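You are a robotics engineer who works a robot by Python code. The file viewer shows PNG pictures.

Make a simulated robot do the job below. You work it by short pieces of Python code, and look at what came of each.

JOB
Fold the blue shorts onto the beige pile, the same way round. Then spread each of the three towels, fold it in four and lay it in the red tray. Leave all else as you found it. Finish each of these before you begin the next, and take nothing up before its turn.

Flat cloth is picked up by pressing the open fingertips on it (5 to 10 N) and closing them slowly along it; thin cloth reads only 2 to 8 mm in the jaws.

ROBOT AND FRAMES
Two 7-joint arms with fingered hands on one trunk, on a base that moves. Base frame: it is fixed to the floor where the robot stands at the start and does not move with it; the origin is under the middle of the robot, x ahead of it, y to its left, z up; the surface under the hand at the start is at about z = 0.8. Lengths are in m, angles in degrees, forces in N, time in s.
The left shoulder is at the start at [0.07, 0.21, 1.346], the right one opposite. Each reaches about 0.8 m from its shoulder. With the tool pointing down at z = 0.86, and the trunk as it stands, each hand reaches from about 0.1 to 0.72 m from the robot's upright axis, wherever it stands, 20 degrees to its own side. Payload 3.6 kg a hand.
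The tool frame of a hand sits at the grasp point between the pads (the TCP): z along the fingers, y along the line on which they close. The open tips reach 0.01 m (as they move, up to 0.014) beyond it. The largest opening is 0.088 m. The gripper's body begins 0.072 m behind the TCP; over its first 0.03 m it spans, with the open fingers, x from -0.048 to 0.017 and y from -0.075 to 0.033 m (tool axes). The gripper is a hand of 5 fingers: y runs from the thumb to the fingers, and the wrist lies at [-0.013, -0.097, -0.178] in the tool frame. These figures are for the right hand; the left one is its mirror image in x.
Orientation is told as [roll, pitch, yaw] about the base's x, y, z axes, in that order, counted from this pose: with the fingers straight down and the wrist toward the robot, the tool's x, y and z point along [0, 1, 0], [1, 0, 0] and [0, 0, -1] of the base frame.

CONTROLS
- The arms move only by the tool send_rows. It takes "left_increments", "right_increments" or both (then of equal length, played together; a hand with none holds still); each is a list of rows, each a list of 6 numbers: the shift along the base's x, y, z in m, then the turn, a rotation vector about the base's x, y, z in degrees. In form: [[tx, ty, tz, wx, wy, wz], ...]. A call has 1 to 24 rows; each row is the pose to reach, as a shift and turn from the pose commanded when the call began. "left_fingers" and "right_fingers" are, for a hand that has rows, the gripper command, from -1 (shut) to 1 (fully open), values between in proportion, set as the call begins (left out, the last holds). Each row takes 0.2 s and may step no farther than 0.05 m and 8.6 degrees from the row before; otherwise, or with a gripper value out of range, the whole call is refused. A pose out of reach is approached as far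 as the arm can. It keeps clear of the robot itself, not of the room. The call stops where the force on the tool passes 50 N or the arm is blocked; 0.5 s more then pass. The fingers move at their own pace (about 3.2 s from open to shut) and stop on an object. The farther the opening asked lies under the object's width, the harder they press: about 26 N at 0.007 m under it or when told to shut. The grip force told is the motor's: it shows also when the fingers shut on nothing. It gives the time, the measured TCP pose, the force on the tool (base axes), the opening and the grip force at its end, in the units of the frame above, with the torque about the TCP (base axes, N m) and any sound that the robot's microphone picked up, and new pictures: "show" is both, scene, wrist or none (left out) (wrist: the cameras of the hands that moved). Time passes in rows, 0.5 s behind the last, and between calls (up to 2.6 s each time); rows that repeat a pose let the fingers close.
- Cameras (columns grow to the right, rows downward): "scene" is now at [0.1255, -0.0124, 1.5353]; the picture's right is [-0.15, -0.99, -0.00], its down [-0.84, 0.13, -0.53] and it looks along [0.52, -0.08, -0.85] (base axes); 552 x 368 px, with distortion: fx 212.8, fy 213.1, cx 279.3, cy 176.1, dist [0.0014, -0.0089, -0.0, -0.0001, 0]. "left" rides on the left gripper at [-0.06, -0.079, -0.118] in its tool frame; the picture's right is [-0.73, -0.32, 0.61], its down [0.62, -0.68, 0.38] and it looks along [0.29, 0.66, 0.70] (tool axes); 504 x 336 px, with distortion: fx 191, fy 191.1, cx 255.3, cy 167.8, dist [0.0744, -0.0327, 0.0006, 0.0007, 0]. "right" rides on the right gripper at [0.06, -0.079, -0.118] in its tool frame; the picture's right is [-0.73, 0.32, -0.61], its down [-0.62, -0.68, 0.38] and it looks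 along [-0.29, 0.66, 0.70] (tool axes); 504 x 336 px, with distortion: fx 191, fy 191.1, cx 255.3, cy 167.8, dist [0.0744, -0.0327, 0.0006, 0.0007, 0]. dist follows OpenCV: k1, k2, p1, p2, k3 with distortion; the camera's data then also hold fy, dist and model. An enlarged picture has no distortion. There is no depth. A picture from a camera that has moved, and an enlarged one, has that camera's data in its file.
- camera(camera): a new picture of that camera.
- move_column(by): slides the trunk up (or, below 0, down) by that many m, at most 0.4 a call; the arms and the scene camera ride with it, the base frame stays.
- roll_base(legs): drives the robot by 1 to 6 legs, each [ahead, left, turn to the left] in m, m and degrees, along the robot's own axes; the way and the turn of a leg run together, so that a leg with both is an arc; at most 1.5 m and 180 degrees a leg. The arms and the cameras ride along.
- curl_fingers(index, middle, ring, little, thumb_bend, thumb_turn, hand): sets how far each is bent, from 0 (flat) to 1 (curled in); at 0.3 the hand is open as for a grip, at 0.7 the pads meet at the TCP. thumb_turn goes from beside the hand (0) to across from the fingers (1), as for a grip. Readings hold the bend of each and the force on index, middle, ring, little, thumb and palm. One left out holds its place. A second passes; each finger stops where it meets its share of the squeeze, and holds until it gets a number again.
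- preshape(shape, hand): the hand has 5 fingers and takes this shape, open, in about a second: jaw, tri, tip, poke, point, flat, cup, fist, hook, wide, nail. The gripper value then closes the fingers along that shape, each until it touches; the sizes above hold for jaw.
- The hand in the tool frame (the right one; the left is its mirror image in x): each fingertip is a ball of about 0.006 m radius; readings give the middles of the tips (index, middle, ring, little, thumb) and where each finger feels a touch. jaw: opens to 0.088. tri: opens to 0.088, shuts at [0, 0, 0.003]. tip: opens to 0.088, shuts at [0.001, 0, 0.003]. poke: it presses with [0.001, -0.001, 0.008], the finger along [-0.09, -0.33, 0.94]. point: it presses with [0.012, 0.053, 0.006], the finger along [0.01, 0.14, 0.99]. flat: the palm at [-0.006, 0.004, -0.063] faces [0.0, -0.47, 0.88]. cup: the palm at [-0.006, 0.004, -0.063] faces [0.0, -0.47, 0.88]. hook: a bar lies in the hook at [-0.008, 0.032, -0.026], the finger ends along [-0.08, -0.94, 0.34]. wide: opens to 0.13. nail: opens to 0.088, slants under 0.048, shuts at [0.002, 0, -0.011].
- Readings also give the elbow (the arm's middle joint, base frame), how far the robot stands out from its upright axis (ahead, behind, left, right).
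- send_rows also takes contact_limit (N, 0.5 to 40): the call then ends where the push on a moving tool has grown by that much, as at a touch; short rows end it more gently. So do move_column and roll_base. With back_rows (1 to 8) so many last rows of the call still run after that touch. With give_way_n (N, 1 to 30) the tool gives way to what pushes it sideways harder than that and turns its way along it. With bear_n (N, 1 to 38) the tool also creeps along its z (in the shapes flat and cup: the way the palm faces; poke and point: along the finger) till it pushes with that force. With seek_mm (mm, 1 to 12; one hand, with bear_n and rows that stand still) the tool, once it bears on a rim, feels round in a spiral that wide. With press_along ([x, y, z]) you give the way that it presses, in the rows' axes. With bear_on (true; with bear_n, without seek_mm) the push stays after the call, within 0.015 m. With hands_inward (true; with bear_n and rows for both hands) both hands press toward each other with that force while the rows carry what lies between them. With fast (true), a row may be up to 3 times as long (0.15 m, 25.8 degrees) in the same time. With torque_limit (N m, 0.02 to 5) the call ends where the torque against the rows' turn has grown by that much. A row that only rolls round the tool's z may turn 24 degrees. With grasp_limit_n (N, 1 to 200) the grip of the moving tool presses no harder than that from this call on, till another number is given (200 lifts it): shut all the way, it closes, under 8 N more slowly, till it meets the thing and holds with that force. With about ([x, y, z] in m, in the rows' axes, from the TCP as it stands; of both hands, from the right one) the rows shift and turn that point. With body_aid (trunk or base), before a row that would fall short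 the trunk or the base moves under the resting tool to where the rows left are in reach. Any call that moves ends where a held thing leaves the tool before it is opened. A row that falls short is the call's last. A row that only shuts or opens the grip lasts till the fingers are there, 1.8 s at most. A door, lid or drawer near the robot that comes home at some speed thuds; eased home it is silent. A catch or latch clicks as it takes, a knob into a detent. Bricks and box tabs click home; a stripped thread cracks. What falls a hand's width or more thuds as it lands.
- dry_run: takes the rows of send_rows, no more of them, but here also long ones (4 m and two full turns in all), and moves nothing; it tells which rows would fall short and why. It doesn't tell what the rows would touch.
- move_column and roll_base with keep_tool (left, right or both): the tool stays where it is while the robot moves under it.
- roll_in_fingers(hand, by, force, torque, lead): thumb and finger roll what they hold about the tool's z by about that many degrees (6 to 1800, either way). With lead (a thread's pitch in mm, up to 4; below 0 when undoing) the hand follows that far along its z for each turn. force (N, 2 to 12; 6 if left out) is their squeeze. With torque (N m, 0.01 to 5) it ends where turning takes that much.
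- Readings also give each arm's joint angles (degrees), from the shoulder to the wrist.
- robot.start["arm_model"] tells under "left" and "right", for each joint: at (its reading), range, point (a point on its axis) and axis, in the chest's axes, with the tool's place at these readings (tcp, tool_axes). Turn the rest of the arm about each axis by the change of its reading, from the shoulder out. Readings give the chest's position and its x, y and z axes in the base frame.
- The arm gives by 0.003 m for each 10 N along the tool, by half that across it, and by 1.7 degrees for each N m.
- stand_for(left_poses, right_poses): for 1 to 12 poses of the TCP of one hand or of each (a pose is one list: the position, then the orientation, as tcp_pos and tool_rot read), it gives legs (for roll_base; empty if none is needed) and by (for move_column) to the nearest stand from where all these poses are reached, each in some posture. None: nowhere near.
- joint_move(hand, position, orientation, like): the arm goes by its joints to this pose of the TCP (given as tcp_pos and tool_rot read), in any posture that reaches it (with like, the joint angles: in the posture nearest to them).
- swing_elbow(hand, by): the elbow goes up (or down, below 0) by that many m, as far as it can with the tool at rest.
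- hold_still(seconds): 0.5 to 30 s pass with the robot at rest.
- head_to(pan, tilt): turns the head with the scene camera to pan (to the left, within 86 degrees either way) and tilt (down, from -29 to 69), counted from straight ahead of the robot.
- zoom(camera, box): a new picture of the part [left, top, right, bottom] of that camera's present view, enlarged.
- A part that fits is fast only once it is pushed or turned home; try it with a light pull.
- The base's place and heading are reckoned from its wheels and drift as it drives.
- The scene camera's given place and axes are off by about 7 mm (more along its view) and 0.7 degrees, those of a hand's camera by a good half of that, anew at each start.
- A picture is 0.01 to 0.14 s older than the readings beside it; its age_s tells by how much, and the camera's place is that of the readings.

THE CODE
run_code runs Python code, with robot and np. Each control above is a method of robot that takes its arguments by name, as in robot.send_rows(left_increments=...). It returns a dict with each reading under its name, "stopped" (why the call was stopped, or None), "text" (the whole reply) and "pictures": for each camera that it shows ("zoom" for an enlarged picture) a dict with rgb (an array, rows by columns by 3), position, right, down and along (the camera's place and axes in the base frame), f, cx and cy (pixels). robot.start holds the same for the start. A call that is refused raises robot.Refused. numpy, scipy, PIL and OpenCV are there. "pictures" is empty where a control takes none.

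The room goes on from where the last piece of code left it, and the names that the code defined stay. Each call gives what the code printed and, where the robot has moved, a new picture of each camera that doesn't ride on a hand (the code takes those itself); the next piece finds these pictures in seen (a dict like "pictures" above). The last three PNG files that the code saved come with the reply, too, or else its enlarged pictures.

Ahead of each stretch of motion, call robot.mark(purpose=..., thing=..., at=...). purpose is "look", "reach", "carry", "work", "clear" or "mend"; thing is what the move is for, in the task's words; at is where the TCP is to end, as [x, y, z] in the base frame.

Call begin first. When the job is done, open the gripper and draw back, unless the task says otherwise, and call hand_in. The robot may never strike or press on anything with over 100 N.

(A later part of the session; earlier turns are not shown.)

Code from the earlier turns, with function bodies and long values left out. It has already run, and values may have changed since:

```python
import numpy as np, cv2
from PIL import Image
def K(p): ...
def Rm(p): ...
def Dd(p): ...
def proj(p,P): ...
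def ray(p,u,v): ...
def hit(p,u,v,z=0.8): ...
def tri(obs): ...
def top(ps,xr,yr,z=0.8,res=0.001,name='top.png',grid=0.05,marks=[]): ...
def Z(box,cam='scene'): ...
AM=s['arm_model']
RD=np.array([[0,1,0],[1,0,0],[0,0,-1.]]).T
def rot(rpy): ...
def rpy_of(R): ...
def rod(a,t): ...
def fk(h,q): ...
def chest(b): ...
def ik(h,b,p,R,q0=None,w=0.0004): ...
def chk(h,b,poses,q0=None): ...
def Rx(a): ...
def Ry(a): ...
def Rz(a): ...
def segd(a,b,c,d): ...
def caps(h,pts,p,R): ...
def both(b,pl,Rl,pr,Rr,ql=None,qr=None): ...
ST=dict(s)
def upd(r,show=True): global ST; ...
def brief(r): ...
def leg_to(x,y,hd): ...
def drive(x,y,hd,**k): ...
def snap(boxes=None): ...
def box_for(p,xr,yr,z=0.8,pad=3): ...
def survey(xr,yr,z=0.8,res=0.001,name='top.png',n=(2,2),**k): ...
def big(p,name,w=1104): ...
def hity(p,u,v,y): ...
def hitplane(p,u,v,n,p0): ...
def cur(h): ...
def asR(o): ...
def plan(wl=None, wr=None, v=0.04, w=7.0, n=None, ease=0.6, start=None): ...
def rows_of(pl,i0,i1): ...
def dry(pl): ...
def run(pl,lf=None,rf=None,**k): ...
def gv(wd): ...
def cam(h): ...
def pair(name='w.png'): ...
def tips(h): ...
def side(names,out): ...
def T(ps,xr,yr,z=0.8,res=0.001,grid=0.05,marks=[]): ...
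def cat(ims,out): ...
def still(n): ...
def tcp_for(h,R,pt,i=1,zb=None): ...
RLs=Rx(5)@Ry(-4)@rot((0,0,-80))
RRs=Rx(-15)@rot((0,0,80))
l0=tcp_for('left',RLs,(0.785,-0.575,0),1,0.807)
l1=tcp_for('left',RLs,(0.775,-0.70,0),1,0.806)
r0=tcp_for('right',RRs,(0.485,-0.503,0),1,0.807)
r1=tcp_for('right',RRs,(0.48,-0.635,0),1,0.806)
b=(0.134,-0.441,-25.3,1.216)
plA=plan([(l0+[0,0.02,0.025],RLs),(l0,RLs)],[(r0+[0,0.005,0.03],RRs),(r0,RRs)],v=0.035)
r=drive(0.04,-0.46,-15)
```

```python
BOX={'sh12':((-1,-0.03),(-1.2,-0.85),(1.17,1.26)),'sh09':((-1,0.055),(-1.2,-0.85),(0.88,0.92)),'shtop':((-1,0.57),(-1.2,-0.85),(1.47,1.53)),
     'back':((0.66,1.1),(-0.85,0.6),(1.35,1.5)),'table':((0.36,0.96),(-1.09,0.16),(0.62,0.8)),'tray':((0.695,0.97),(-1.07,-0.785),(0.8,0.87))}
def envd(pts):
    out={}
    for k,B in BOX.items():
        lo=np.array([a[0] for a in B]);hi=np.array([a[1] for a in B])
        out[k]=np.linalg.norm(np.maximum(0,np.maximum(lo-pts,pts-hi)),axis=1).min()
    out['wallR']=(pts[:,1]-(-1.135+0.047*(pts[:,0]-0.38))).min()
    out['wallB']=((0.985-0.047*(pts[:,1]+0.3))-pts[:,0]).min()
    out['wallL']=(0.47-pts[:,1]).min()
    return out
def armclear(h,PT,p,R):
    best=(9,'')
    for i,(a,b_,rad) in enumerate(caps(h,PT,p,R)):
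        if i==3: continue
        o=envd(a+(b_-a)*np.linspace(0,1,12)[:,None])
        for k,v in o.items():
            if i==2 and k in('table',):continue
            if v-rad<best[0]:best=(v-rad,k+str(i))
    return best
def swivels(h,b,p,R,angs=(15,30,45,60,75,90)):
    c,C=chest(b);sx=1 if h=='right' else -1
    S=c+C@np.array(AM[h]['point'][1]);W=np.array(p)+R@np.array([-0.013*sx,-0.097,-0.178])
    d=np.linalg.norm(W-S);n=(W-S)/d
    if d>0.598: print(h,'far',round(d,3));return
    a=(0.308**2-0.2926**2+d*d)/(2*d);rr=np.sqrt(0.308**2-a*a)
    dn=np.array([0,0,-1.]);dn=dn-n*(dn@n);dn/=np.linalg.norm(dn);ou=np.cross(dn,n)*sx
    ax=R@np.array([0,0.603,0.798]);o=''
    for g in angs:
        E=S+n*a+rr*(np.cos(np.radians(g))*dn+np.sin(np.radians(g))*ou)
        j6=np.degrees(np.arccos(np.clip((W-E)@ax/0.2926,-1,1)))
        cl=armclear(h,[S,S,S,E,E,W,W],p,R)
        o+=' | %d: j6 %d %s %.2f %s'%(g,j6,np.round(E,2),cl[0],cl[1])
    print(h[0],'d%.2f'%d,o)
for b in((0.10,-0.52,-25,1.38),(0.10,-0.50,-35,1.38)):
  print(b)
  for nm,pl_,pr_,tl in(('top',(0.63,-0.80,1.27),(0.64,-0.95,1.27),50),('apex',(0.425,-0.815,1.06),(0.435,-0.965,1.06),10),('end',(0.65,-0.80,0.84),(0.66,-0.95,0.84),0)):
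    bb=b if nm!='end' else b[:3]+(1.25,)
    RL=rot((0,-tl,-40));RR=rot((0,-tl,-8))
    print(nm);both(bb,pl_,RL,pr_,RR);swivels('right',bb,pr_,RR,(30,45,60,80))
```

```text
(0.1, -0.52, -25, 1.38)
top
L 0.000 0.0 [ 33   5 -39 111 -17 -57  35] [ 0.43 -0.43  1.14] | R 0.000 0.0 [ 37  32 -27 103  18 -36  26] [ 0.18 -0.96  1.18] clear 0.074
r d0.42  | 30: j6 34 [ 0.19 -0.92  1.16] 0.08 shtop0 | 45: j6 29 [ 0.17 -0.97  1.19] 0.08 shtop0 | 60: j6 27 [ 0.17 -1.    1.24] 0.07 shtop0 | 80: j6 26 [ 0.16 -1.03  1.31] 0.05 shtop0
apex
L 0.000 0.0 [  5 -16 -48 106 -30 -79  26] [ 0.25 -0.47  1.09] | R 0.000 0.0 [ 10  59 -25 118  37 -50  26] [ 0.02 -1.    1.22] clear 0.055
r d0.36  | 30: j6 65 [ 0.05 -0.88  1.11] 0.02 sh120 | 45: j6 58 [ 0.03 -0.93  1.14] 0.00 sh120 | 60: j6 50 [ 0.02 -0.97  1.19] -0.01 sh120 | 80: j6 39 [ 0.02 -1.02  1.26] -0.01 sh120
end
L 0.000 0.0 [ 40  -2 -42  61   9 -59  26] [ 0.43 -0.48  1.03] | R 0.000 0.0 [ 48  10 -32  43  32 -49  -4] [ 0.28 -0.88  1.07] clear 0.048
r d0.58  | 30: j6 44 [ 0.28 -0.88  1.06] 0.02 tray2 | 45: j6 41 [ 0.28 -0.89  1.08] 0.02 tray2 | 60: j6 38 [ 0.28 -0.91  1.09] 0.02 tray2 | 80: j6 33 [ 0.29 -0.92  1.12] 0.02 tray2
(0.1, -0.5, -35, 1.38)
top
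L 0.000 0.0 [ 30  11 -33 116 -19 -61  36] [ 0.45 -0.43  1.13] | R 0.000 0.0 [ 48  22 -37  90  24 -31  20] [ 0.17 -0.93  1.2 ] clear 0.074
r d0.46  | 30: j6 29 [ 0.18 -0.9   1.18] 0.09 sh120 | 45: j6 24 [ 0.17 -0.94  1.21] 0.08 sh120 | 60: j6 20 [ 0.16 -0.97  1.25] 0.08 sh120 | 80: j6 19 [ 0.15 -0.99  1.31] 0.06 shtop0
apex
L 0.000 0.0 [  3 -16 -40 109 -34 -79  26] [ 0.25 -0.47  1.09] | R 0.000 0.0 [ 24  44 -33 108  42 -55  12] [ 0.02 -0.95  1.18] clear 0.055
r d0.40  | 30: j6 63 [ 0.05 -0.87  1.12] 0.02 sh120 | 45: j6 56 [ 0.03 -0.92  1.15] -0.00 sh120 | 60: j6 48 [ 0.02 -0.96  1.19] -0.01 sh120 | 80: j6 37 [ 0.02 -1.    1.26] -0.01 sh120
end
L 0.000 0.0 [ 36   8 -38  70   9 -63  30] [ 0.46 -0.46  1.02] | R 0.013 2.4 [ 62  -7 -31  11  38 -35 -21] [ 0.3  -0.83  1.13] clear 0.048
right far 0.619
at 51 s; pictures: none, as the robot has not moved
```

```python
BOX['sh12']=((-1,-0.03),(-1.2,-0.85),(1.17,1.21))
for b in((0.12,-0.54,-12,1.38),(0.14,-0.53,-18,1.38)):
  print(b)
  for nm,pl_,pr_,tl in(('top',(0.63,-0.80,1.27),(0.64,-0.95,1.27),45),('apex',(0.44,-0.81,1.06),(0.45,-0.96,1.06),0),('end',(0.655,-0.80,0.84),(0.665,-0.95,0.84),0)):
    bb=b if nm!='end' else b[:3]+(1.22,)
    RL=Ry(-tl)@rot((0,0,-60));RR=Ry(-tl)@rot((0,0,-20))
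    print(nm);both(bb,pl_,RL,pr_,RR);swivels('right',bb,pr_,RR,(30,45,60,80))
```

```text
(0.12, -0.54, -12, 1.38)
top
L 0.000 0.1 [ 67   0 -69  99   6 -79  20] [ 0.51 -0.44  1.27] | R 0.000 0.0 [ 19  37  -2 120  17 -55  38] [ 0.21 -0.96  1.16] clear 0.034
r d0.35  | 30: j6 50 [ 0.22 -0.94  1.14] 0.07 shtop0 | 45: j6 46 [ 0.2  -0.99  1.18] 0.07 shtop0 | 60: j6 43 [ 0.19 -1.03  1.23] 0.06 wallR0 | 80: j6 40 [ 0.19 -1.06  1.31] 0.02 wallR0
apex
L 0.000 0.0 [ 46  -2 -78 100  22 -79  41] [ 0.44 -0.44  1.17] | R 0.000 0.0 [-15  42   9 129  29 -77  28] [ 0.07 -0.96  1.16] clear 0.035
r d0.31  | 30: j6 80 [ 0.1  -0.89  1.1 ] 0.07 shtop0 | 45: j6 74 [ 0.08 -0.94  1.14] 0.05 sh120 | 60: j6 67 [ 0.07 -0.99  1.19] 0.04 sh120 | 80: j6 58 [ 0.08 -1.04  1.26] 0.05 wallR0
end
L 0.000 0.0 [ 46 -12 -46  52  28 -56  -6] [ 0.44 -0.48  1.03] | R 0.000 0.0 [ 31  30 -26  79  22 -64  27] [ 0.28 -0.93  1.  ] clear 0.035
r d0.50  | 30: j6 61 [ 0.28 -0.91  0.98] 0.02 tray2 | 45: j6 58 [ 0.28 -0.94  1.01] 0.02 tray2 | 60: j6 54 [ 0.28 -0.97  1.04] 0.02 tray2 | 80: j6 47 [ 0.29 -1.    1.09] 0.02 tray2
(0.14, -0.53, -18, 1.38)
top
L 0.000 0.1 [ 93   8 -95 105  22 -79  51] [ 0.57 -0.43  1.4 ] | R 0.000 0.0 [ 23  35  -9 119  19 -54  38] [ 0.21 -0.96  1.16] clear 0.034
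r d0.35  | 30: j6 49 [ 0.22 -0.94  1.14] 0.07 shtop0 | 45: j6 45 [ 0.2  -0.98  1.18] 0.07 shtop0 | 60: j6 42 [ 0.19 -1.02  1.23] 0.06 wallR0 | 80: j6 38 [ 0.18 -1.05  1.31] 0.03 wallR0
apex
L 0.000 0.0 [ 54   2 -86 104  25 -79  56] [ 0.51 -0.45  1.2 ] | R 0.000 0.0 [ -9  50  -1 128  32 -73  32] [ 0.07 -0.98  1.18] clear 0.035
r d0.32  | 30: j6 80 [ 0.1  -0.88  1.11] 0.07 shtop0 | 45: j6 74 [ 0.08 -0.94  1.14] 0.05 sh120 | 60: j6 67 [ 0.07 -0.98  1.19] 0.04 sh120 | 80: j6 57 [ 0.08 -1.03  1.26] 0.06 wallR0
end
L 0.000 0.0 [ 42  -3 -48  65  26 -60   3] [ 0.47 -0.46  1.01] | R 0.000 0.0 [ 34  25 -30  77  22 -64  25] [ 0.28 -0.92  1.  ] clear 0.035
r d0.50  | 30: j6 60 [ 0.28 -0.9   0.99] 0.02 tray2 | 45: j6 57 [ 0.28 -0.93  1.01] 0.02 tray2 | 60: j6 53 [ 0.28 -0.96  1.04] 0.02 tray2 | 80: j6 46 [ 0.29 -0.99  1.09] 0.02 tray2
at 51 s; pictures: none, as the robot has not moved
```

```python
RLw=rot((0,0,-25));RRw=rot((0,0,5))
b=(0.04,-0.456,-15,1.326)
both(b,(0.427,-0.513,0.812),RLw,(0.442,-0.657,0.812),RRw,ST['left_joint angles'],ST['right_joint angles'])
pl=plan([((0.55,-0.49,0.91),rot((0,0,-45))),((0.427,-0.511,0.84),RLw)],[((0.43,-0.66,0.90),rot((0,0,40))),((0.442,-0.657,0.84),RRw)])
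t=dry(pl)
robot.mark(purpose='reach',thing='blue shorts',at=[0.442,-0.657,0.84])
if 'every row' in t:
    r=run(pl,lf=gv(0.036),rf=gv(0.036))
    Lb,Rb=pair()
    cat([T(Lb,(0.36,0.52),(-0.70,-0.46),0.804,0.0004,0.02,tips('left')),T(Rb,(0.36,0.52),(-0.72,-0.48),0.804,0.0004,0.02,tips('right'))],'a.png')
```

```text
L 0.000 0.0 [-16  -8 -17 101 -16 -51   6] [ 0.1  -0.31  1.03] | R 0.000 0.0 [ 14  29 -53  95   6 -50  38] [ 0.1  -0.82  1.06] clear 0.032
dry N=15: every row is in reach
t=55.1 stop=None
 L p[0.4252, -0.5108, 0.841] r[0.2, 0.2, -24.9] F[0.0, -0.3, 0.0] w0.0368 ff[0.0, 0.0, 0.0, 0.1, 0.0, 0.1] el[0.194, -0.206, 1.027] q[-1, 17, -44, 107, -11, -65, 40]
 R p[0.4406, -0.6567, 0.8407] r[-0.1, 0.1, 5.2] F[-0.3, -0.6, 0.7] w0.0368 ff[0.0, 0.1, 0.0, 0.0, 0.1, 0.1] el[0.127, -0.86, 1.089] q[24, 36, -66, 101, 9, -54, 50]
 extra {"left joints allow a turn about the tool's z of": [240.0, -40.0], "right joints allow a turn about the tool's z of": [40.0, -50.0]}
at 55 s; pictures: scene, w.png, a.png
```

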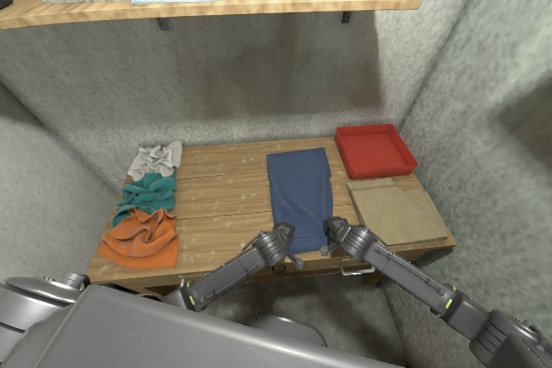

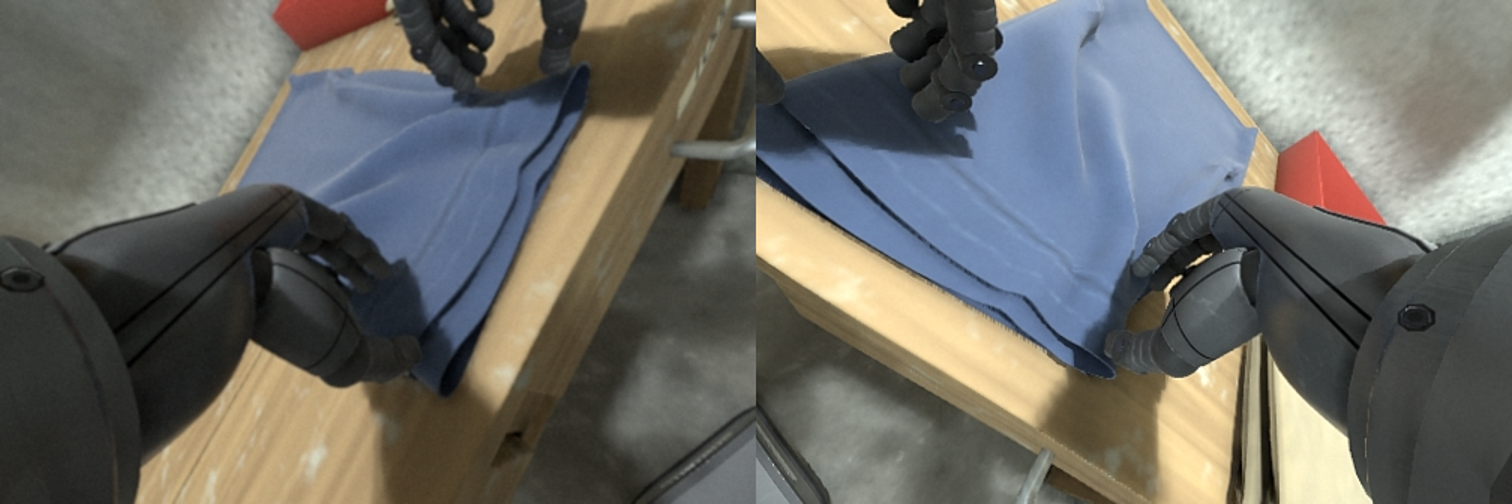

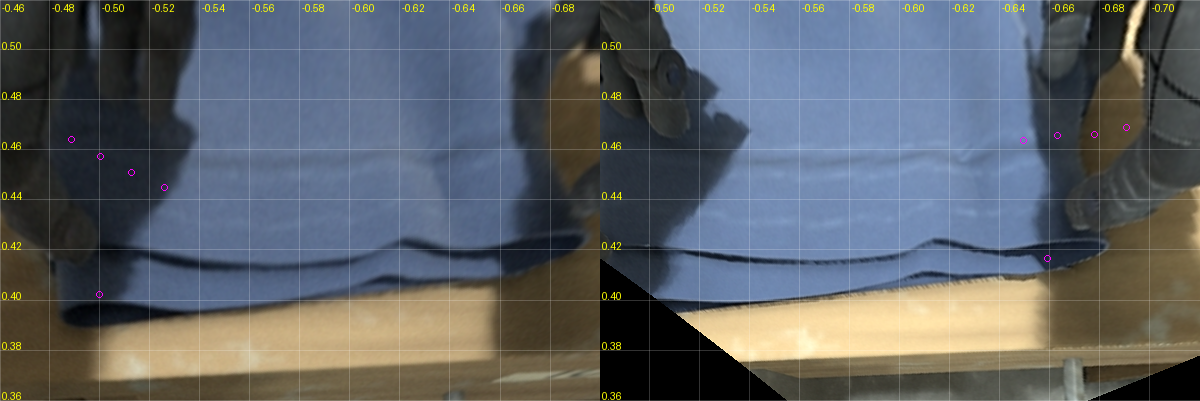

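```python
robot.mark(purpose='reach',thing='blue shorts',at=[0.447,-0.652,0.812])
pl=plan([((0.431,-0.513,0.817),RLw)],[((0.447,-0.652,0.817),RRw)],v=0.012)
r=run(pl)
r=upd(robot.send_rows(left_increments=still(3),right_increments=still(3),bear_n=7))
r=upd(robot.send_rows(left_increments=still(6),right_increments=still(6),left_fingers=-1,right_fingers=-1,bear_n=7))
print(tips('left'),tips('right'),r['left_finger_force'],r['right_finger_force'])
Lb,Rb=pair()
cat([Image.fromarray(Z([200,150,340,300],'left')['rgb']),Image.fromarray(Z([170,150,310,300],'right')['rgb'])],'a.png')
```

```text
t=56.1 stop=None
 L p[0.4313, -0.5119, 0.8171] r[-0.1, -0.4, -24.9] F[-0.3, -0.1, 0.1] w0.0368 ff[0.0, 0.0, 0.0, 0.1, 0.0, 0.0] el[0.194, -0.21, 1.026] q[-1, 16, -43, 102, -12, -60, 42]
 R p[0.447, -0.6521, 0.8174] r[-0.1, -0.2, 4.7] F[-0.7, -0.5, 1.6] w0.0368 ff[0.1, 0.0, 0.1, 0.0, 0.0, 0.0] el[0.13, -0.846, 1.08] q[23, 32, -66, 96, 7, -50, 50]
 extra {"left joints allow a turn about the tool's z of": [230.0, -50.0], "right joints allow a turn about the tool's z of": [60.0, -40.0]}
t=57.4 stop=None
 L p[0.4311, -0.5125, 0.8139] r[-0.2, -0.5, -24.9] F[-0.1, 0.9, 6.1] w0.0348 ff[0.0, 0.0, 0.1, 0.0, 0.0, 0.0] el[0.194, -0.211, 1.026] q[-1, 16, -43, 101, -13, -59, 42]
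 R p[0.4473, -0.6518, 0.8152] r[-0.1, -0.3, 4.7] F[-0.6, -0.8, 4.7] w0.0344 ff[0.0, 0.0, 0.0, 0.0, 0.0, 0.0] el[0.13, -0.844, 1.08] q[23, 32, -66, 95, 6, -50, 50]
 extra {'left_mean force': [0.16, 0.64, 3.34], 'right_mean force': [-0.46, -0.74, 3.51], "left joints allow a turn about the tool's z of": [230.0, -50.0], "right joints allow a turn about the tool's z of": [60.0, -40.0]}
t=61.0 stop=None
 L p[0.4314, -0.5134, 0.8149] r[-0.2, -0.6, -25.0] F[0.3, -0.8, 5.7] w0.0000 ff[0.2, 0.0, 0.0, 0.0, 0.0, 0.0] el[0.195, -0.212, 1.026] q[-1, 16, -43, 101, -12, -59, 42]
 R p[0.4472, -0.6512, 0.8158] r[0.0, -0.2, 4.7] F[-0.5, 1.3, 6.5] w0.0000 ff[0.1, 0.0, 0.1, 0.0, 0.0, 0.0] el[0.131, -0.844, 1.08] q[23, 32, -66, 95, 7, -50, 50]
 extra {'left_mean force': [0.4, -0.58, 6.57], 'right_mean force': [-0.23, 0.85, 7.46], "left joints allow a turn about the tool's z of": [230.0, -50.0], "right joints allow a turn about the tool's z of": [60.0, -40.0]}
[[ 0.4304 -0.5195  0.8102]
 [ 0.4363 -0.5056  0.8117]
 [ 0.4412 -0.4918  0.8133]
 [ 0.4467 -0.4799  0.8249]
 [ 0.4234 -0.5101  0.8118]] [[ 0.4485 -0.6456  0.8128]
 [ 0.448  -0.6615  0.8113]
 [ 0.4472 -0.6752  0.8156]
 [ 0.4501 -0.6869  0.8264]
 [ 0.4365 -0.6531  0.8136]] 25.6 25.7
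at 61 s; pictures: scene, w.png, a.png
```

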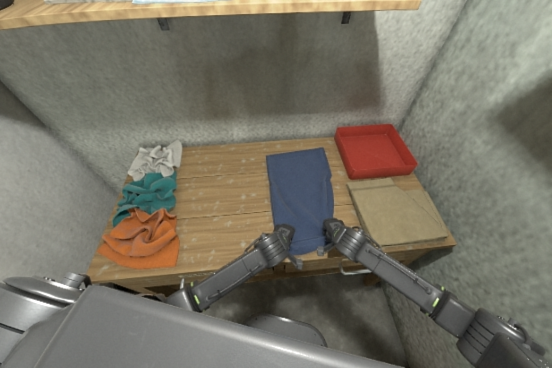

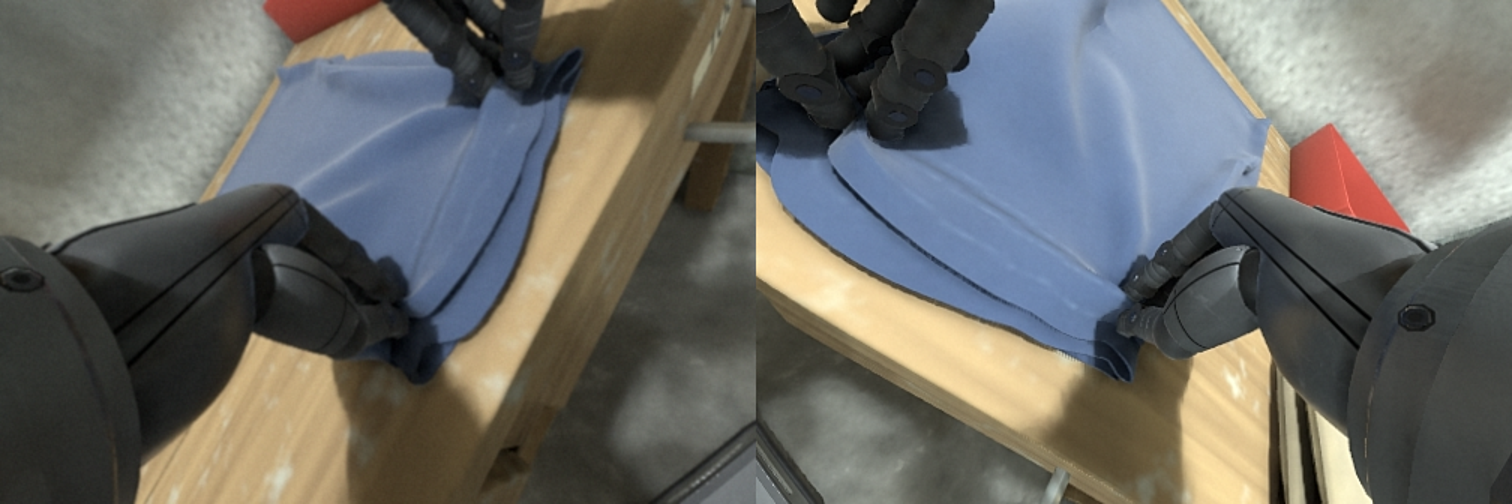

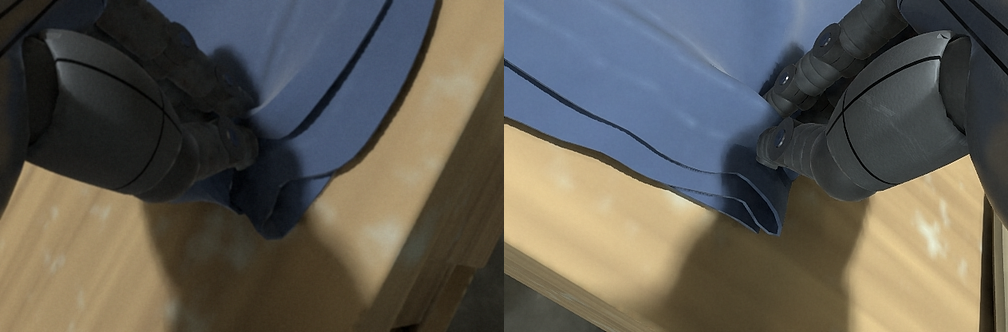

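```python
robot.mark(purpose='carry',thing='blue shorts',at=[0.48,-0.65,0.93])
pl=plan([((0.47,-0.508,0.93),Ry(-10)@rot((0,0,-32)))],[((0.48,-0.652,0.93),Ry(-10)@rot((0,0,0)))],v=0.02)
t=dry(pl)
if 'every row' in t:
    r=run(pl);Lb,Rb=pair()
    big(Z([250,200,360,280]),'a.png',880)
```

```text
dry N=7: every row is in reach
t=63.0 stop=None
 L p[0.4697, -0.5075, 0.9268] r[5.4, -8.1, -32.5] F[0.1, -2.9, -1.1] w0.0000 ff[0.0, 0.1, 0.0, 0.0, 0.1, 0.0] el[0.229, -0.191, 1.036] q[5, 22, -42, 118, -8, -70, 31]
 R p[0.4804, -0.6521, 0.9266] r[0.2, -9.9, 0.0] F[-0.3, 2.8, -0.7] w0.0000 ff[0.0, 0.1, 0.0, 0.1, 0.0, 0.0] el[0.136, -0.861, 1.093] q[26, 35, -60, 112, 3, -62, 54]
 extra {"left joints allow a turn about the tool's z of": [250.0, -40.0], "right joints allow a turn about the tool's z of": [50.0, -230.0]}
at 63 s; pictures: scene, w.png, a.png
```

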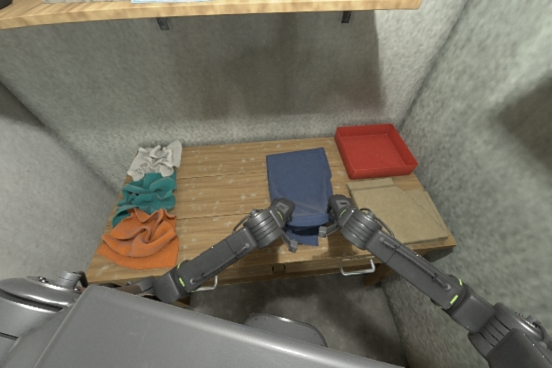

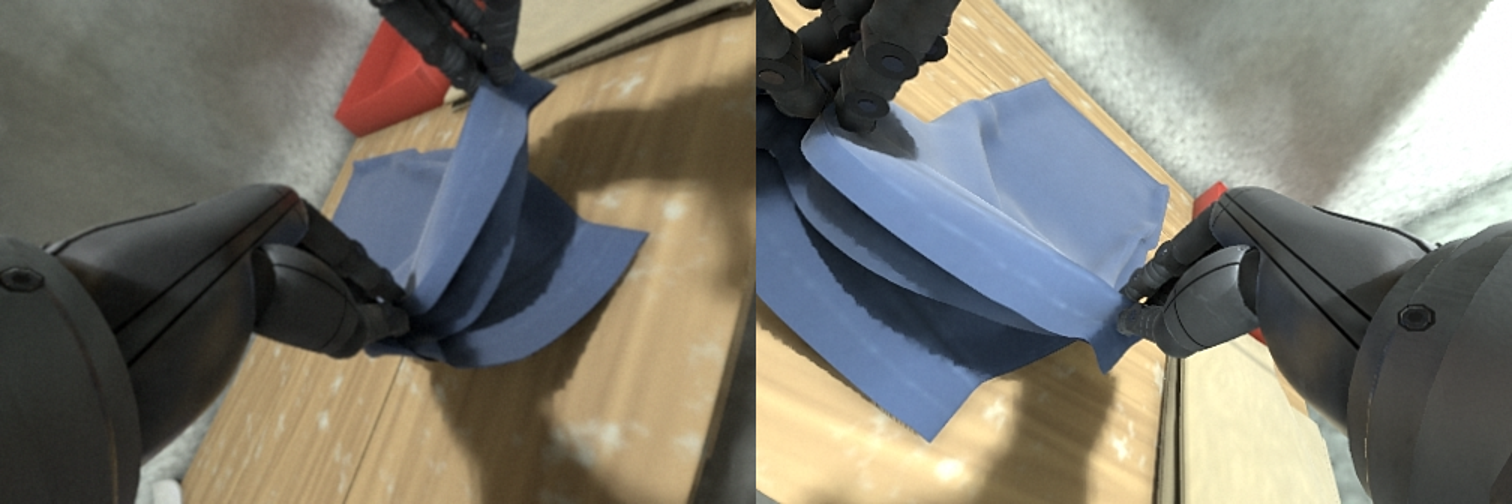

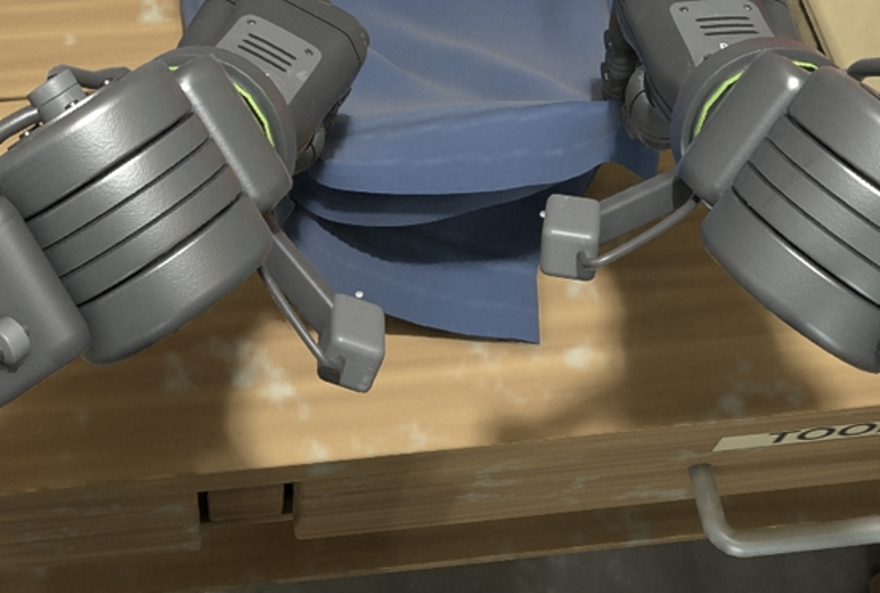

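```python
robot.mark(purpose='mend',thing='blue shorts',at=[0.43,-0.652,0.825])
pl=plan([((0.437,-0.512,0.85),RLw),((0.412,-0.513,0.824),RLw)],[((0.452,-0.652,0.85),RRw),((0.428,-0.652,0.826),RRw)],v=0.022)
t=dry(pl)
if 'every row' in t:
    r=run(pl);Lb,Rb=pair()
    cat([T(Lb,(0.34,0.52),(-0.70,-0.46),0.804,0.0004,0.02,tips('left')),T(Rb,(0.34,0.52),(-0.72,-0.48),0.804,0.0004,0.02,tips('right'))],'a.png')
    big(Z([250,200,360,280]),'b.png',880)
```

```text
dry N=7: every row is in reach
t=64.8 stop=None
 L p[0.4125, -0.5131, 0.8241] r[0.1, 0.0, -25.2] F[0.5, 0.1, 0.3] w0.0000 ff[0.1, 0.0, 0.0, 0.0, 0.0, 0.0] el[0.182, -0.208, 1.025] q[-3, 16, -44, 105, -14, -62, 41]
 R p[0.4276, -0.6529, 0.8258] r[0.0, -0.1, 4.9] F[0.6, 0.1, 0.5] w0.0000 ff[0.0, 0.1, 0.0, 0.0, 0.1, 0.1] el[0.113, -0.853, 1.081] q[20, 35, -64, 101, 6, -52, 50]
 extra {"left joints allow a turn about the tool's z of": [250.0, -50.0], "right joints allow a turn about the tool's z of": [60.0, -50.0]}
at 65 s; pictures: scene, w.png, a.png, b.png
```

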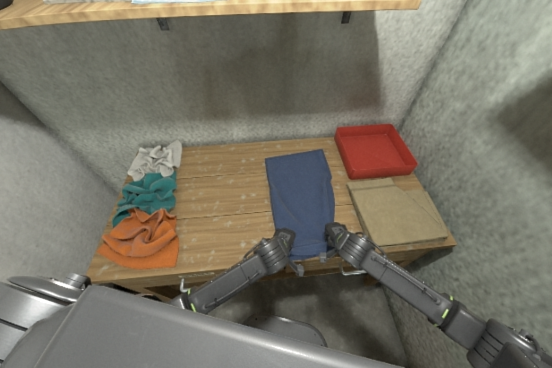

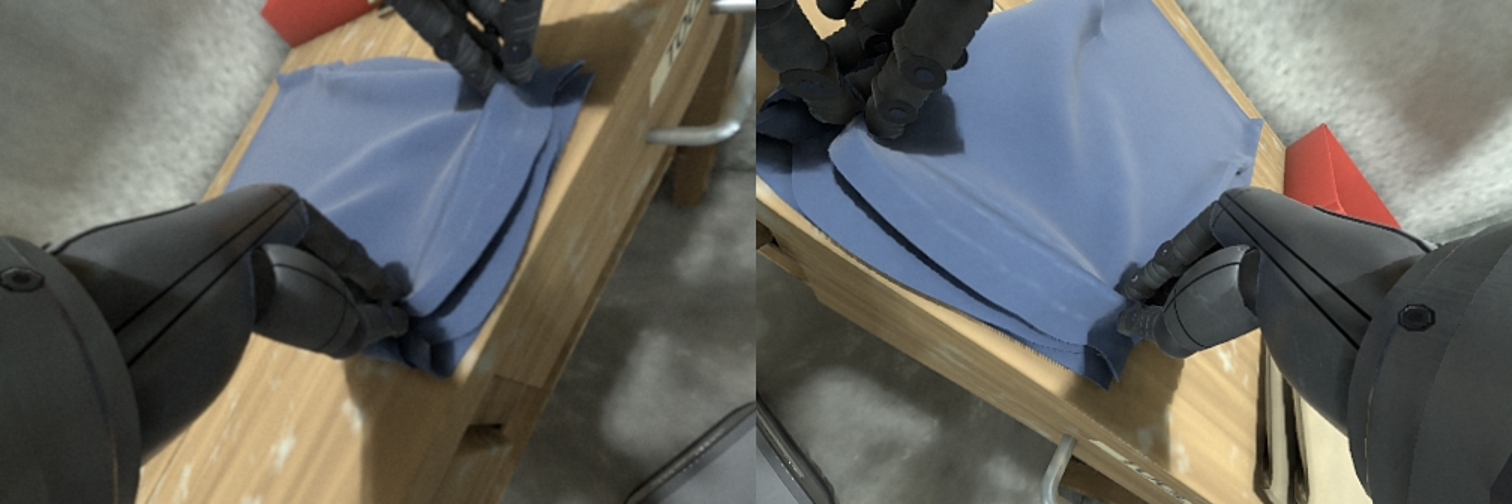

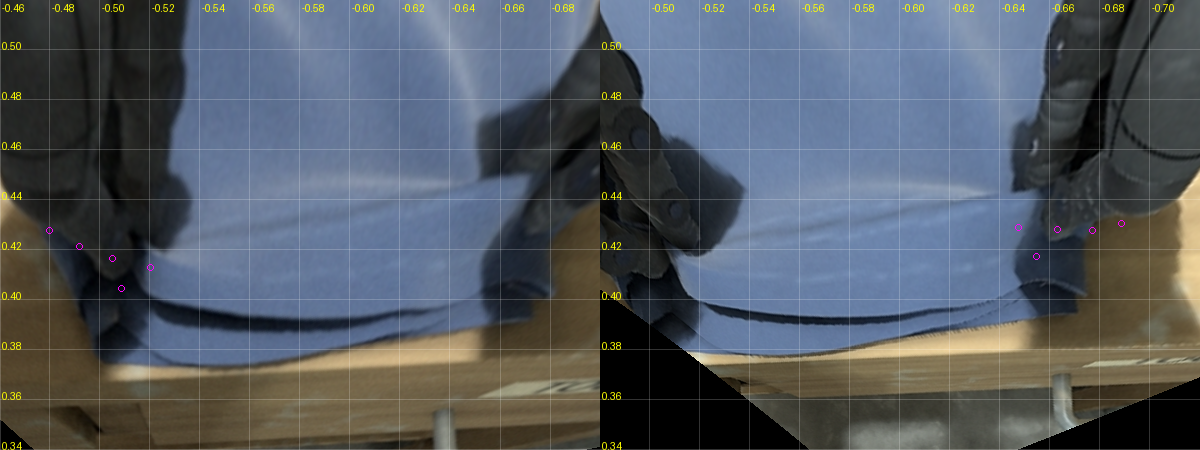

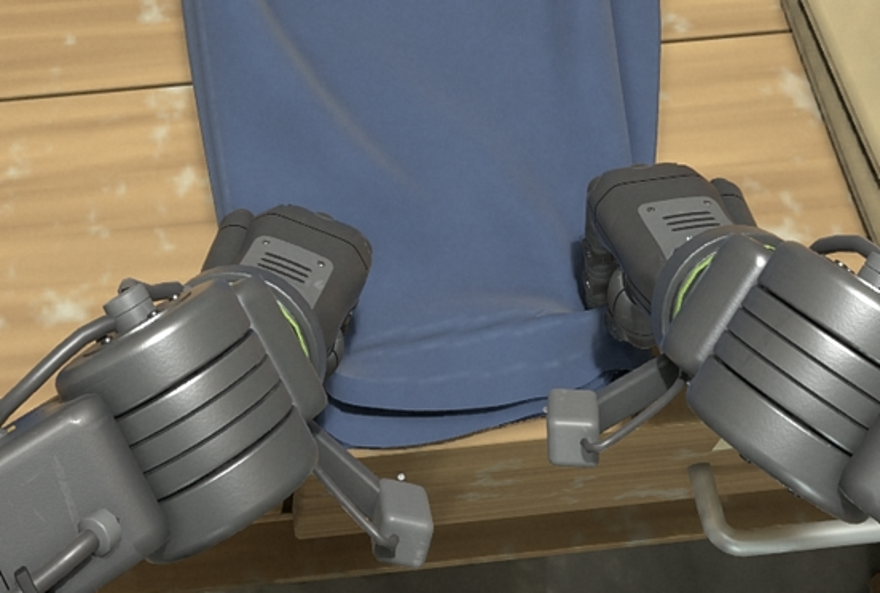

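```python
robot.mark(purpose='mend',thing='blue shorts',at=[0.38,-0.648,0.82])
pl=plan([((0.366,-0.508,0.82),RLw)],[((0.380,-0.648,0.820),RRw)],v=0.013)
t=dry(pl)
if 'every row' in t:
    r=run(pl)
    pl=plan([((0.361,-0.506,0.826),RLw),((0.352,-0.503,0.838),Ry(-12)@RLw)],[((0.375,-0.648,0.826),RRw),((0.366,-0.648,0.838),Ry(-12)@RRw)],n=8)
    r=run(pl,lf=gv(0.07),rf=gv(0.07))
    Lb,Rb=pair()
    cat([T(Lb,(0.30,0.48),(-0.70,-0.46),0.802,0.0004,0.02,tips('left')),T(Rb,(0.30,0.48),(-0.70,-0.46),0.802,0.0004,0.02,tips('right'))],'a.png')
    big(Z([250,210,360,290]),'b.png',880)
```

```text
dry N=5: every row is in reach
t=66.1 stop=None
 L p[0.3661, -0.5077, 0.8207] r[0.0, 0.0, -24.7] F[0.6, -0.6, -0.2] w0.0000 ff[0.0, 0.1, 0.1, 0.0, 0.0, 0.0] el[0.147, -0.197, 1.028] q[-10, 17, -46, 109, -21, -62, 44]
 R p[0.3804, -0.6477, 0.8209] r[0.0, 0.2, 5.4] F[1.1, 0.7, 0.5] w0.0000 ff[0.1, 0.0, 0.0, 0.1, 0.0, 0.0] el[0.083, -0.863, 1.083] q[15, 39, -66, 107, 0, -53, 54]
 extra {"left joints allow a turn about the tool's z of": [260.0, -50.0], "right joints allow a turn about the tool's z of": [60.0, -50.0]}
t=68.9 stop=None
 L p[0.3513, -0.5034, 0.8377] r[5.0, -10.7, -25.6] F[0.1, 0.1, -0.4] w0.0736 ff[0.1, 0.0, 0.0, 0.0, 0.1, 0.0] el[0.117, -0.184, 1.034] q[-16, 18, -49, 112, -40, -57, 52]
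 R p[0.3661, -0.6479, 0.8371] r[-1.1, -11.9, 5.0] F[-0.4, 0.8, 0.4] w0.0708 ff[0.0, 0.1, 0.0, 0.1, 0.0, 0.0] el[0.038, -0.864, 1.082] q[5, 42, -62, 112, -21, -47, 64]
 extra {"left joints allow a turn about the tool's z of": [260.0, -50.0], "right joints allow a turn about the tool's z of": [80.0, -90.0]}
at 69 s; pictures: scene, w.png, a.png, b.png
```

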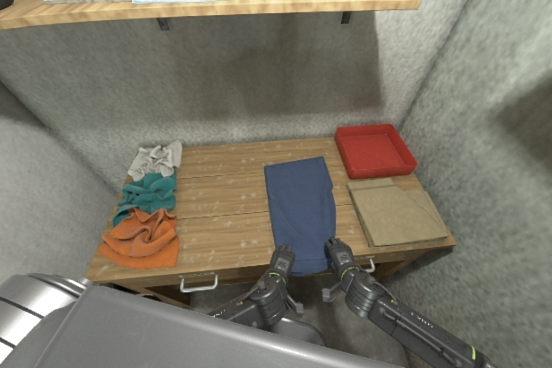

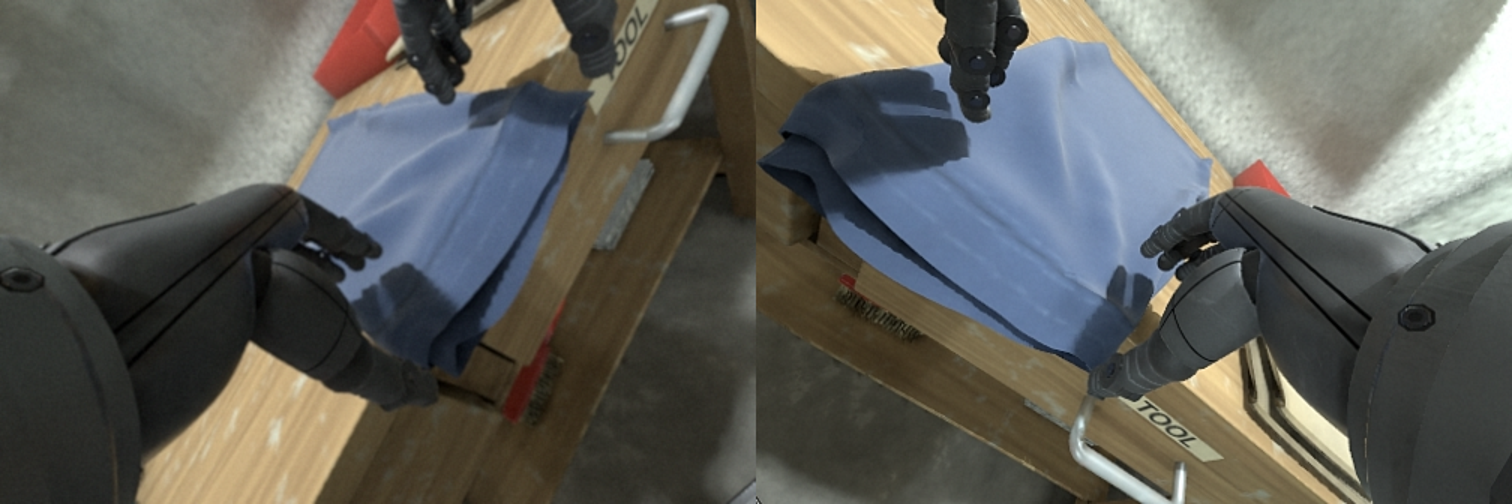

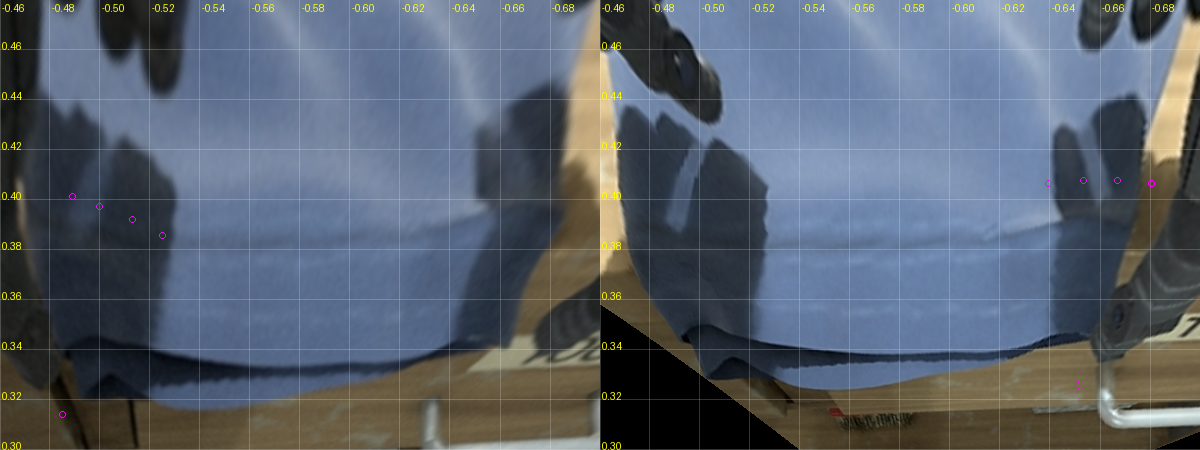

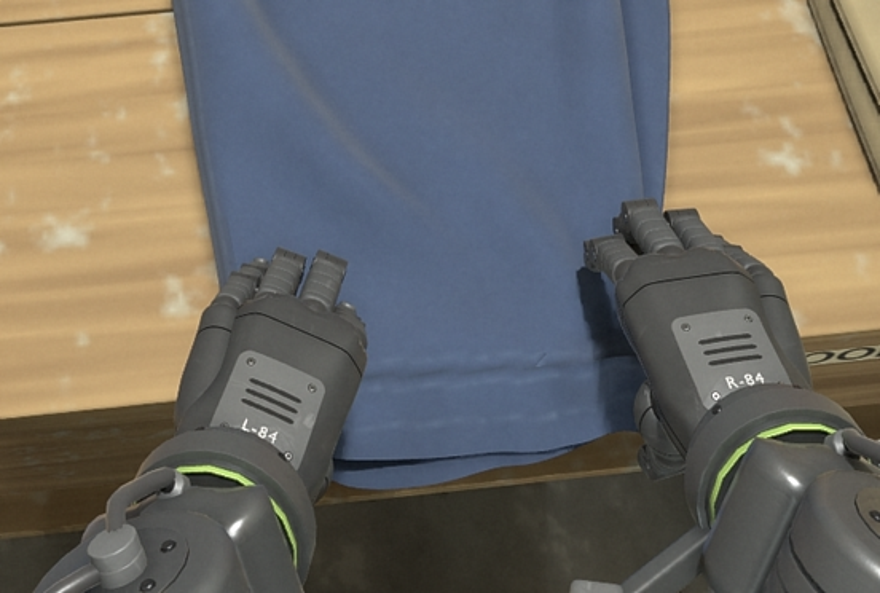

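```python
def wl(u,v): return (Lb,u/1.5,v/1.5)
def wr(u,v): return (Rb,(u-756)/1.5,v/1.5)
print('inner fold tip',tri([wl(458,375),wr(759,163)]))
print('outer fold tip',tri([wl(428,365),wr(780,133)]))
print('right corner',tri([wl(590,93),wr(1108,362)]))
print('handle',tri([wl(655,137),wr(1078,440)]))
print('brush',tri([wl(510,418),wr(843,280)]))
b=(0.04,-0.456,-15,1.326)
for tl in(55,65):
    RLe=Rz(-22)@Ry(-tl)@RD;RRe=Rz(8)@Ry(-tl)@RD
    both(b,(0.355,-0.505,0.803),RLe,(0.363,-0.645,0.803),RRe,ST['left_joint angles'],ST['right_joint angles'])
    swivels('right',b,(0.363,-0.645,0.803),RRe,(0,30,60,80))
```

```text
inner fold tip [ 0.3403 -0.4865  0.7766]
outer fold tip [ 0.3532 -0.481   0.7858]
right corner [ 0.3483 -0.6627  0.8036]
handle [ 0.3649 -0.7286  0.6801]
brush [ 0.5567 -0.3682  0.2135]
L 0.000 0.0 [  0  19 -82  71 -98 -78 129] [ 0.19 -0.21  1.03] | R 0.000 0.0 [ 17  33 -98  74 -96 -72 144] [ 0.09 -0.84  1.06] clear 0.055
r d0.51  | 0: j6 48 [-0.04 -0.67  1.03] 0.12 sh120 | 30: j6 49 [-0.02 -0.75  1.04] 0.07 sh120 | 60: j6 60 [ 0.03 -0.81  1.05] 0.05 sh120 | 80: j6 70 [ 0.08 -0.83  1.06] 0.05 sh091
L 0.000 0.1 [  -7   11  -65   56 -123  -79  142] [ 0.15 -0.24  1.02] | R 0.000 0.1 [  11   27  -90   60 -110  -79  153] [ 0.08 -0.8   1.05] clear 0.054
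r d0.55  | 0: j6 66 [-0.01 -0.68  1.03] 0.12 sh120 | 30: j6 67 [ 0.   -0.74  1.03] 0.08 sh091 | 60: j6 74 [ 0.04 -0.79  1.04] 0.06 sh091 | 80: j6 81 [ 0.08 -0.8   1.05] 0.06 sh091
at 69 s; pictures: none, as the robot has not moved
```

```python
def edgeR(yaw,tl): return Rz(yaw)@Ry(-tl)@RD
RLe=edgeR(-20,56);RRe=edgeR(6,56)
pl=plan([((0.333,-0.50,0.815),edgeR(-23,32)),((0.340,-0.503,0.792),edgeR(-21,50)),((0.370,-0.512,0.796),RLe)],
        [((0.350,-0.645,0.822),edgeR(5,32)),((0.355,-0.643,0.805),edgeR(6,50)),((0.378,-0.641,0.803),RRe)],v=0.02,w=6)
t=dry(pl)
robot.mark(purpose='mend',thing='blue shorts',at=[0.378,-0.641,0.803])
if 'every row' in t:
    N=len(pl['left'][0])-1
    r=upd(robot.send_rows(**rows_of(pl,0,N),contact_limit=None) if False else robot.send_rows(**rows_of(pl,0,N)))
    print(tips('left'),tips('right'))
    Lb,Rb=pair()
```

```text
dry N=10: every row is in reach
t=71.6 stop=None
 L p[0.3696, -0.5113, 0.7959] r[0.3, -55.8, -20.2] F[1.7, 0.5, -0.8] w0.0736 ff[0.0, 0.0, 0.0, 0.0, 0.0, 0.1] el[0.137, -0.228, 1.022] q[-9, 11, -59, 66, -118, -67, 135]
 R p[0.3778, -0.6403, 0.8036] r[0.6, -56.1, 5.4] F[0.0, 2.2, 1.5] w0.0708 ff[0.1, 0.0, 0.1, 0.0, 0.0, 0.1] el[0.028, -0.795, 1.042] q[-1, 28, -64, 72, -121, -56, 150]
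 extra {"left joints allow a turn about the tool's z of": [130.0, -70.0], "right joints allow a turn about the tool's z of": [200.0, -220.0]}
[[ 0.3926 -0.525   0.8265]
 [ 0.397  -0.5119  0.8282]
 [ 0.3991 -0.4974  0.8302]
 [ 0.3945 -0.4824  0.8382]
 [ 0.3486 -0.5032  0.7597]] [[ 0.4031 -0.6326  0.8357]
 [ 0.4041 -0.647   0.8361]
 [ 0.4032 -0.6607  0.8369]
 [ 0.3937 -0.6756  0.8448]
 [ 0.3569 -0.6423  0.7672]]
at 72 s; pictures: scene, w.png
```

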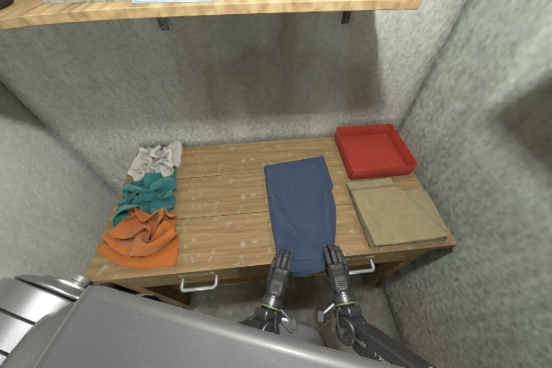

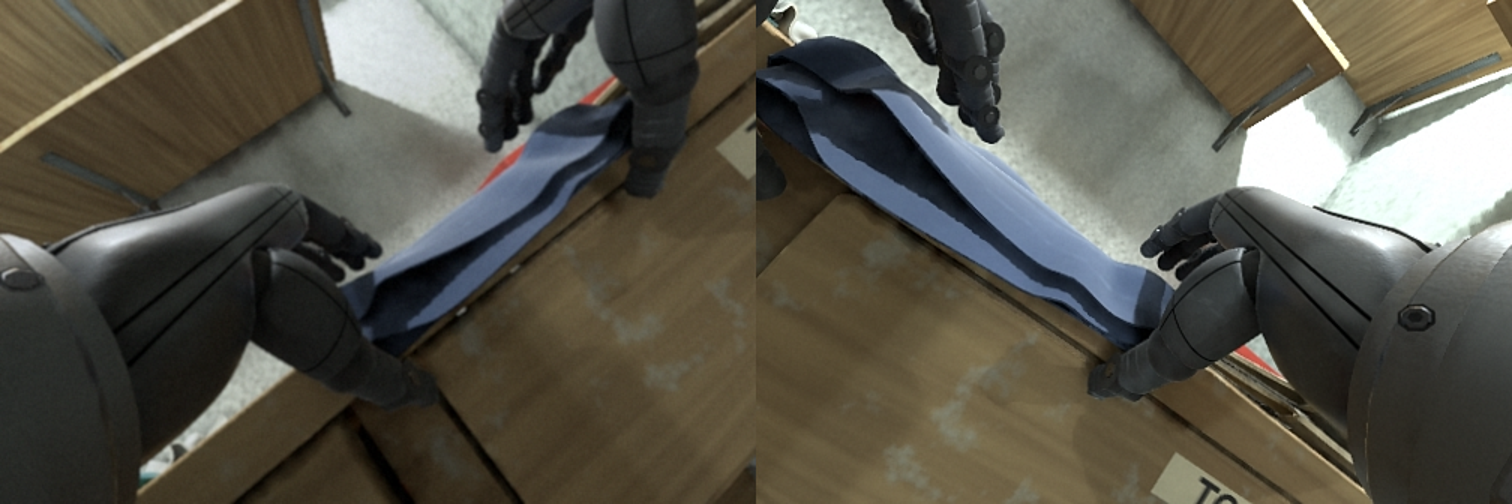

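```python
def lin(d,n,hold=0): return [[float(d[0]*min(i,n)/n),float(d[1]*min(i,n)/n),float(d[2]*min(i,n)/n),0,0,0] for i in range(1,n+hold+1)]
r=upd(robot.send_rows(left_increments=lin((-0.014,0.003,0.007),10,2),right_increments=lin((-0.014,-0.001,0.0),10,2),left_fingers=-1,right_fingers=-1))
print(tips('left'),tips('right'),r['left_finger_force'],r['right_finger_force'])
Lb,Rb=pair()
cat([Image.fromarray(Z([200,130,340,280],'left')['rgb']),Image.fromarray(Z([170,130,310,280],'right')['rgb'])],'a.png')
```

```text
t=74.6 stop=None
 L p[0.3552, -0.5084, 0.8036] r[0.3, -56.2, -20.3] F[2.8, 0.5, 3.1] w0.0252 ff[0.0, 0.0, 0.0, 0.0, 0.0, 0.1] el[0.128, -0.219, 1.024] q[-11, 12, -60, 68, -118, -67, 133]
 R p[0.3635, -0.6415, 0.8059] r[0.5, -56.4, 5.4] F[0.2, 2.2, 7.4] w0.0000 ff[0.0, 0.0, 0.1, 0.0, 0.0, 0.0] el[0.019, -0.8, 1.045] q[-2, 29, -64, 73, -121, -57, 149]
 extra {'left_mean force': [3.27, -0.67, 3.54], 'right_mean force': [1.16, 2.53, 5.94], "left joints allow a turn about the tool's z of": [130.0, -70.0], "right joints allow a turn about the tool's z of": [200.0, -220.0]}
[[ 0.3808 -0.5231  0.8418]
 [ 0.3671 -0.5032  0.8107]
 [ 0.3698 -0.4877  0.8087]
 [ 0.3615 -0.4725  0.811 ]
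 [ 0.3523 -0.5072  0.7937]] [[ 0.3714 -0.635   0.8092]
 [ 0.3731 -0.6502  0.8093]
 [ 0.3674 -0.6643  0.8062]
 [ 0.3615 -0.6779  0.814 ]
 [ 0.3612 -0.642   0.7951]] 0.1 14.0
at 75 s; pictures: scene, w.png, a.png
```

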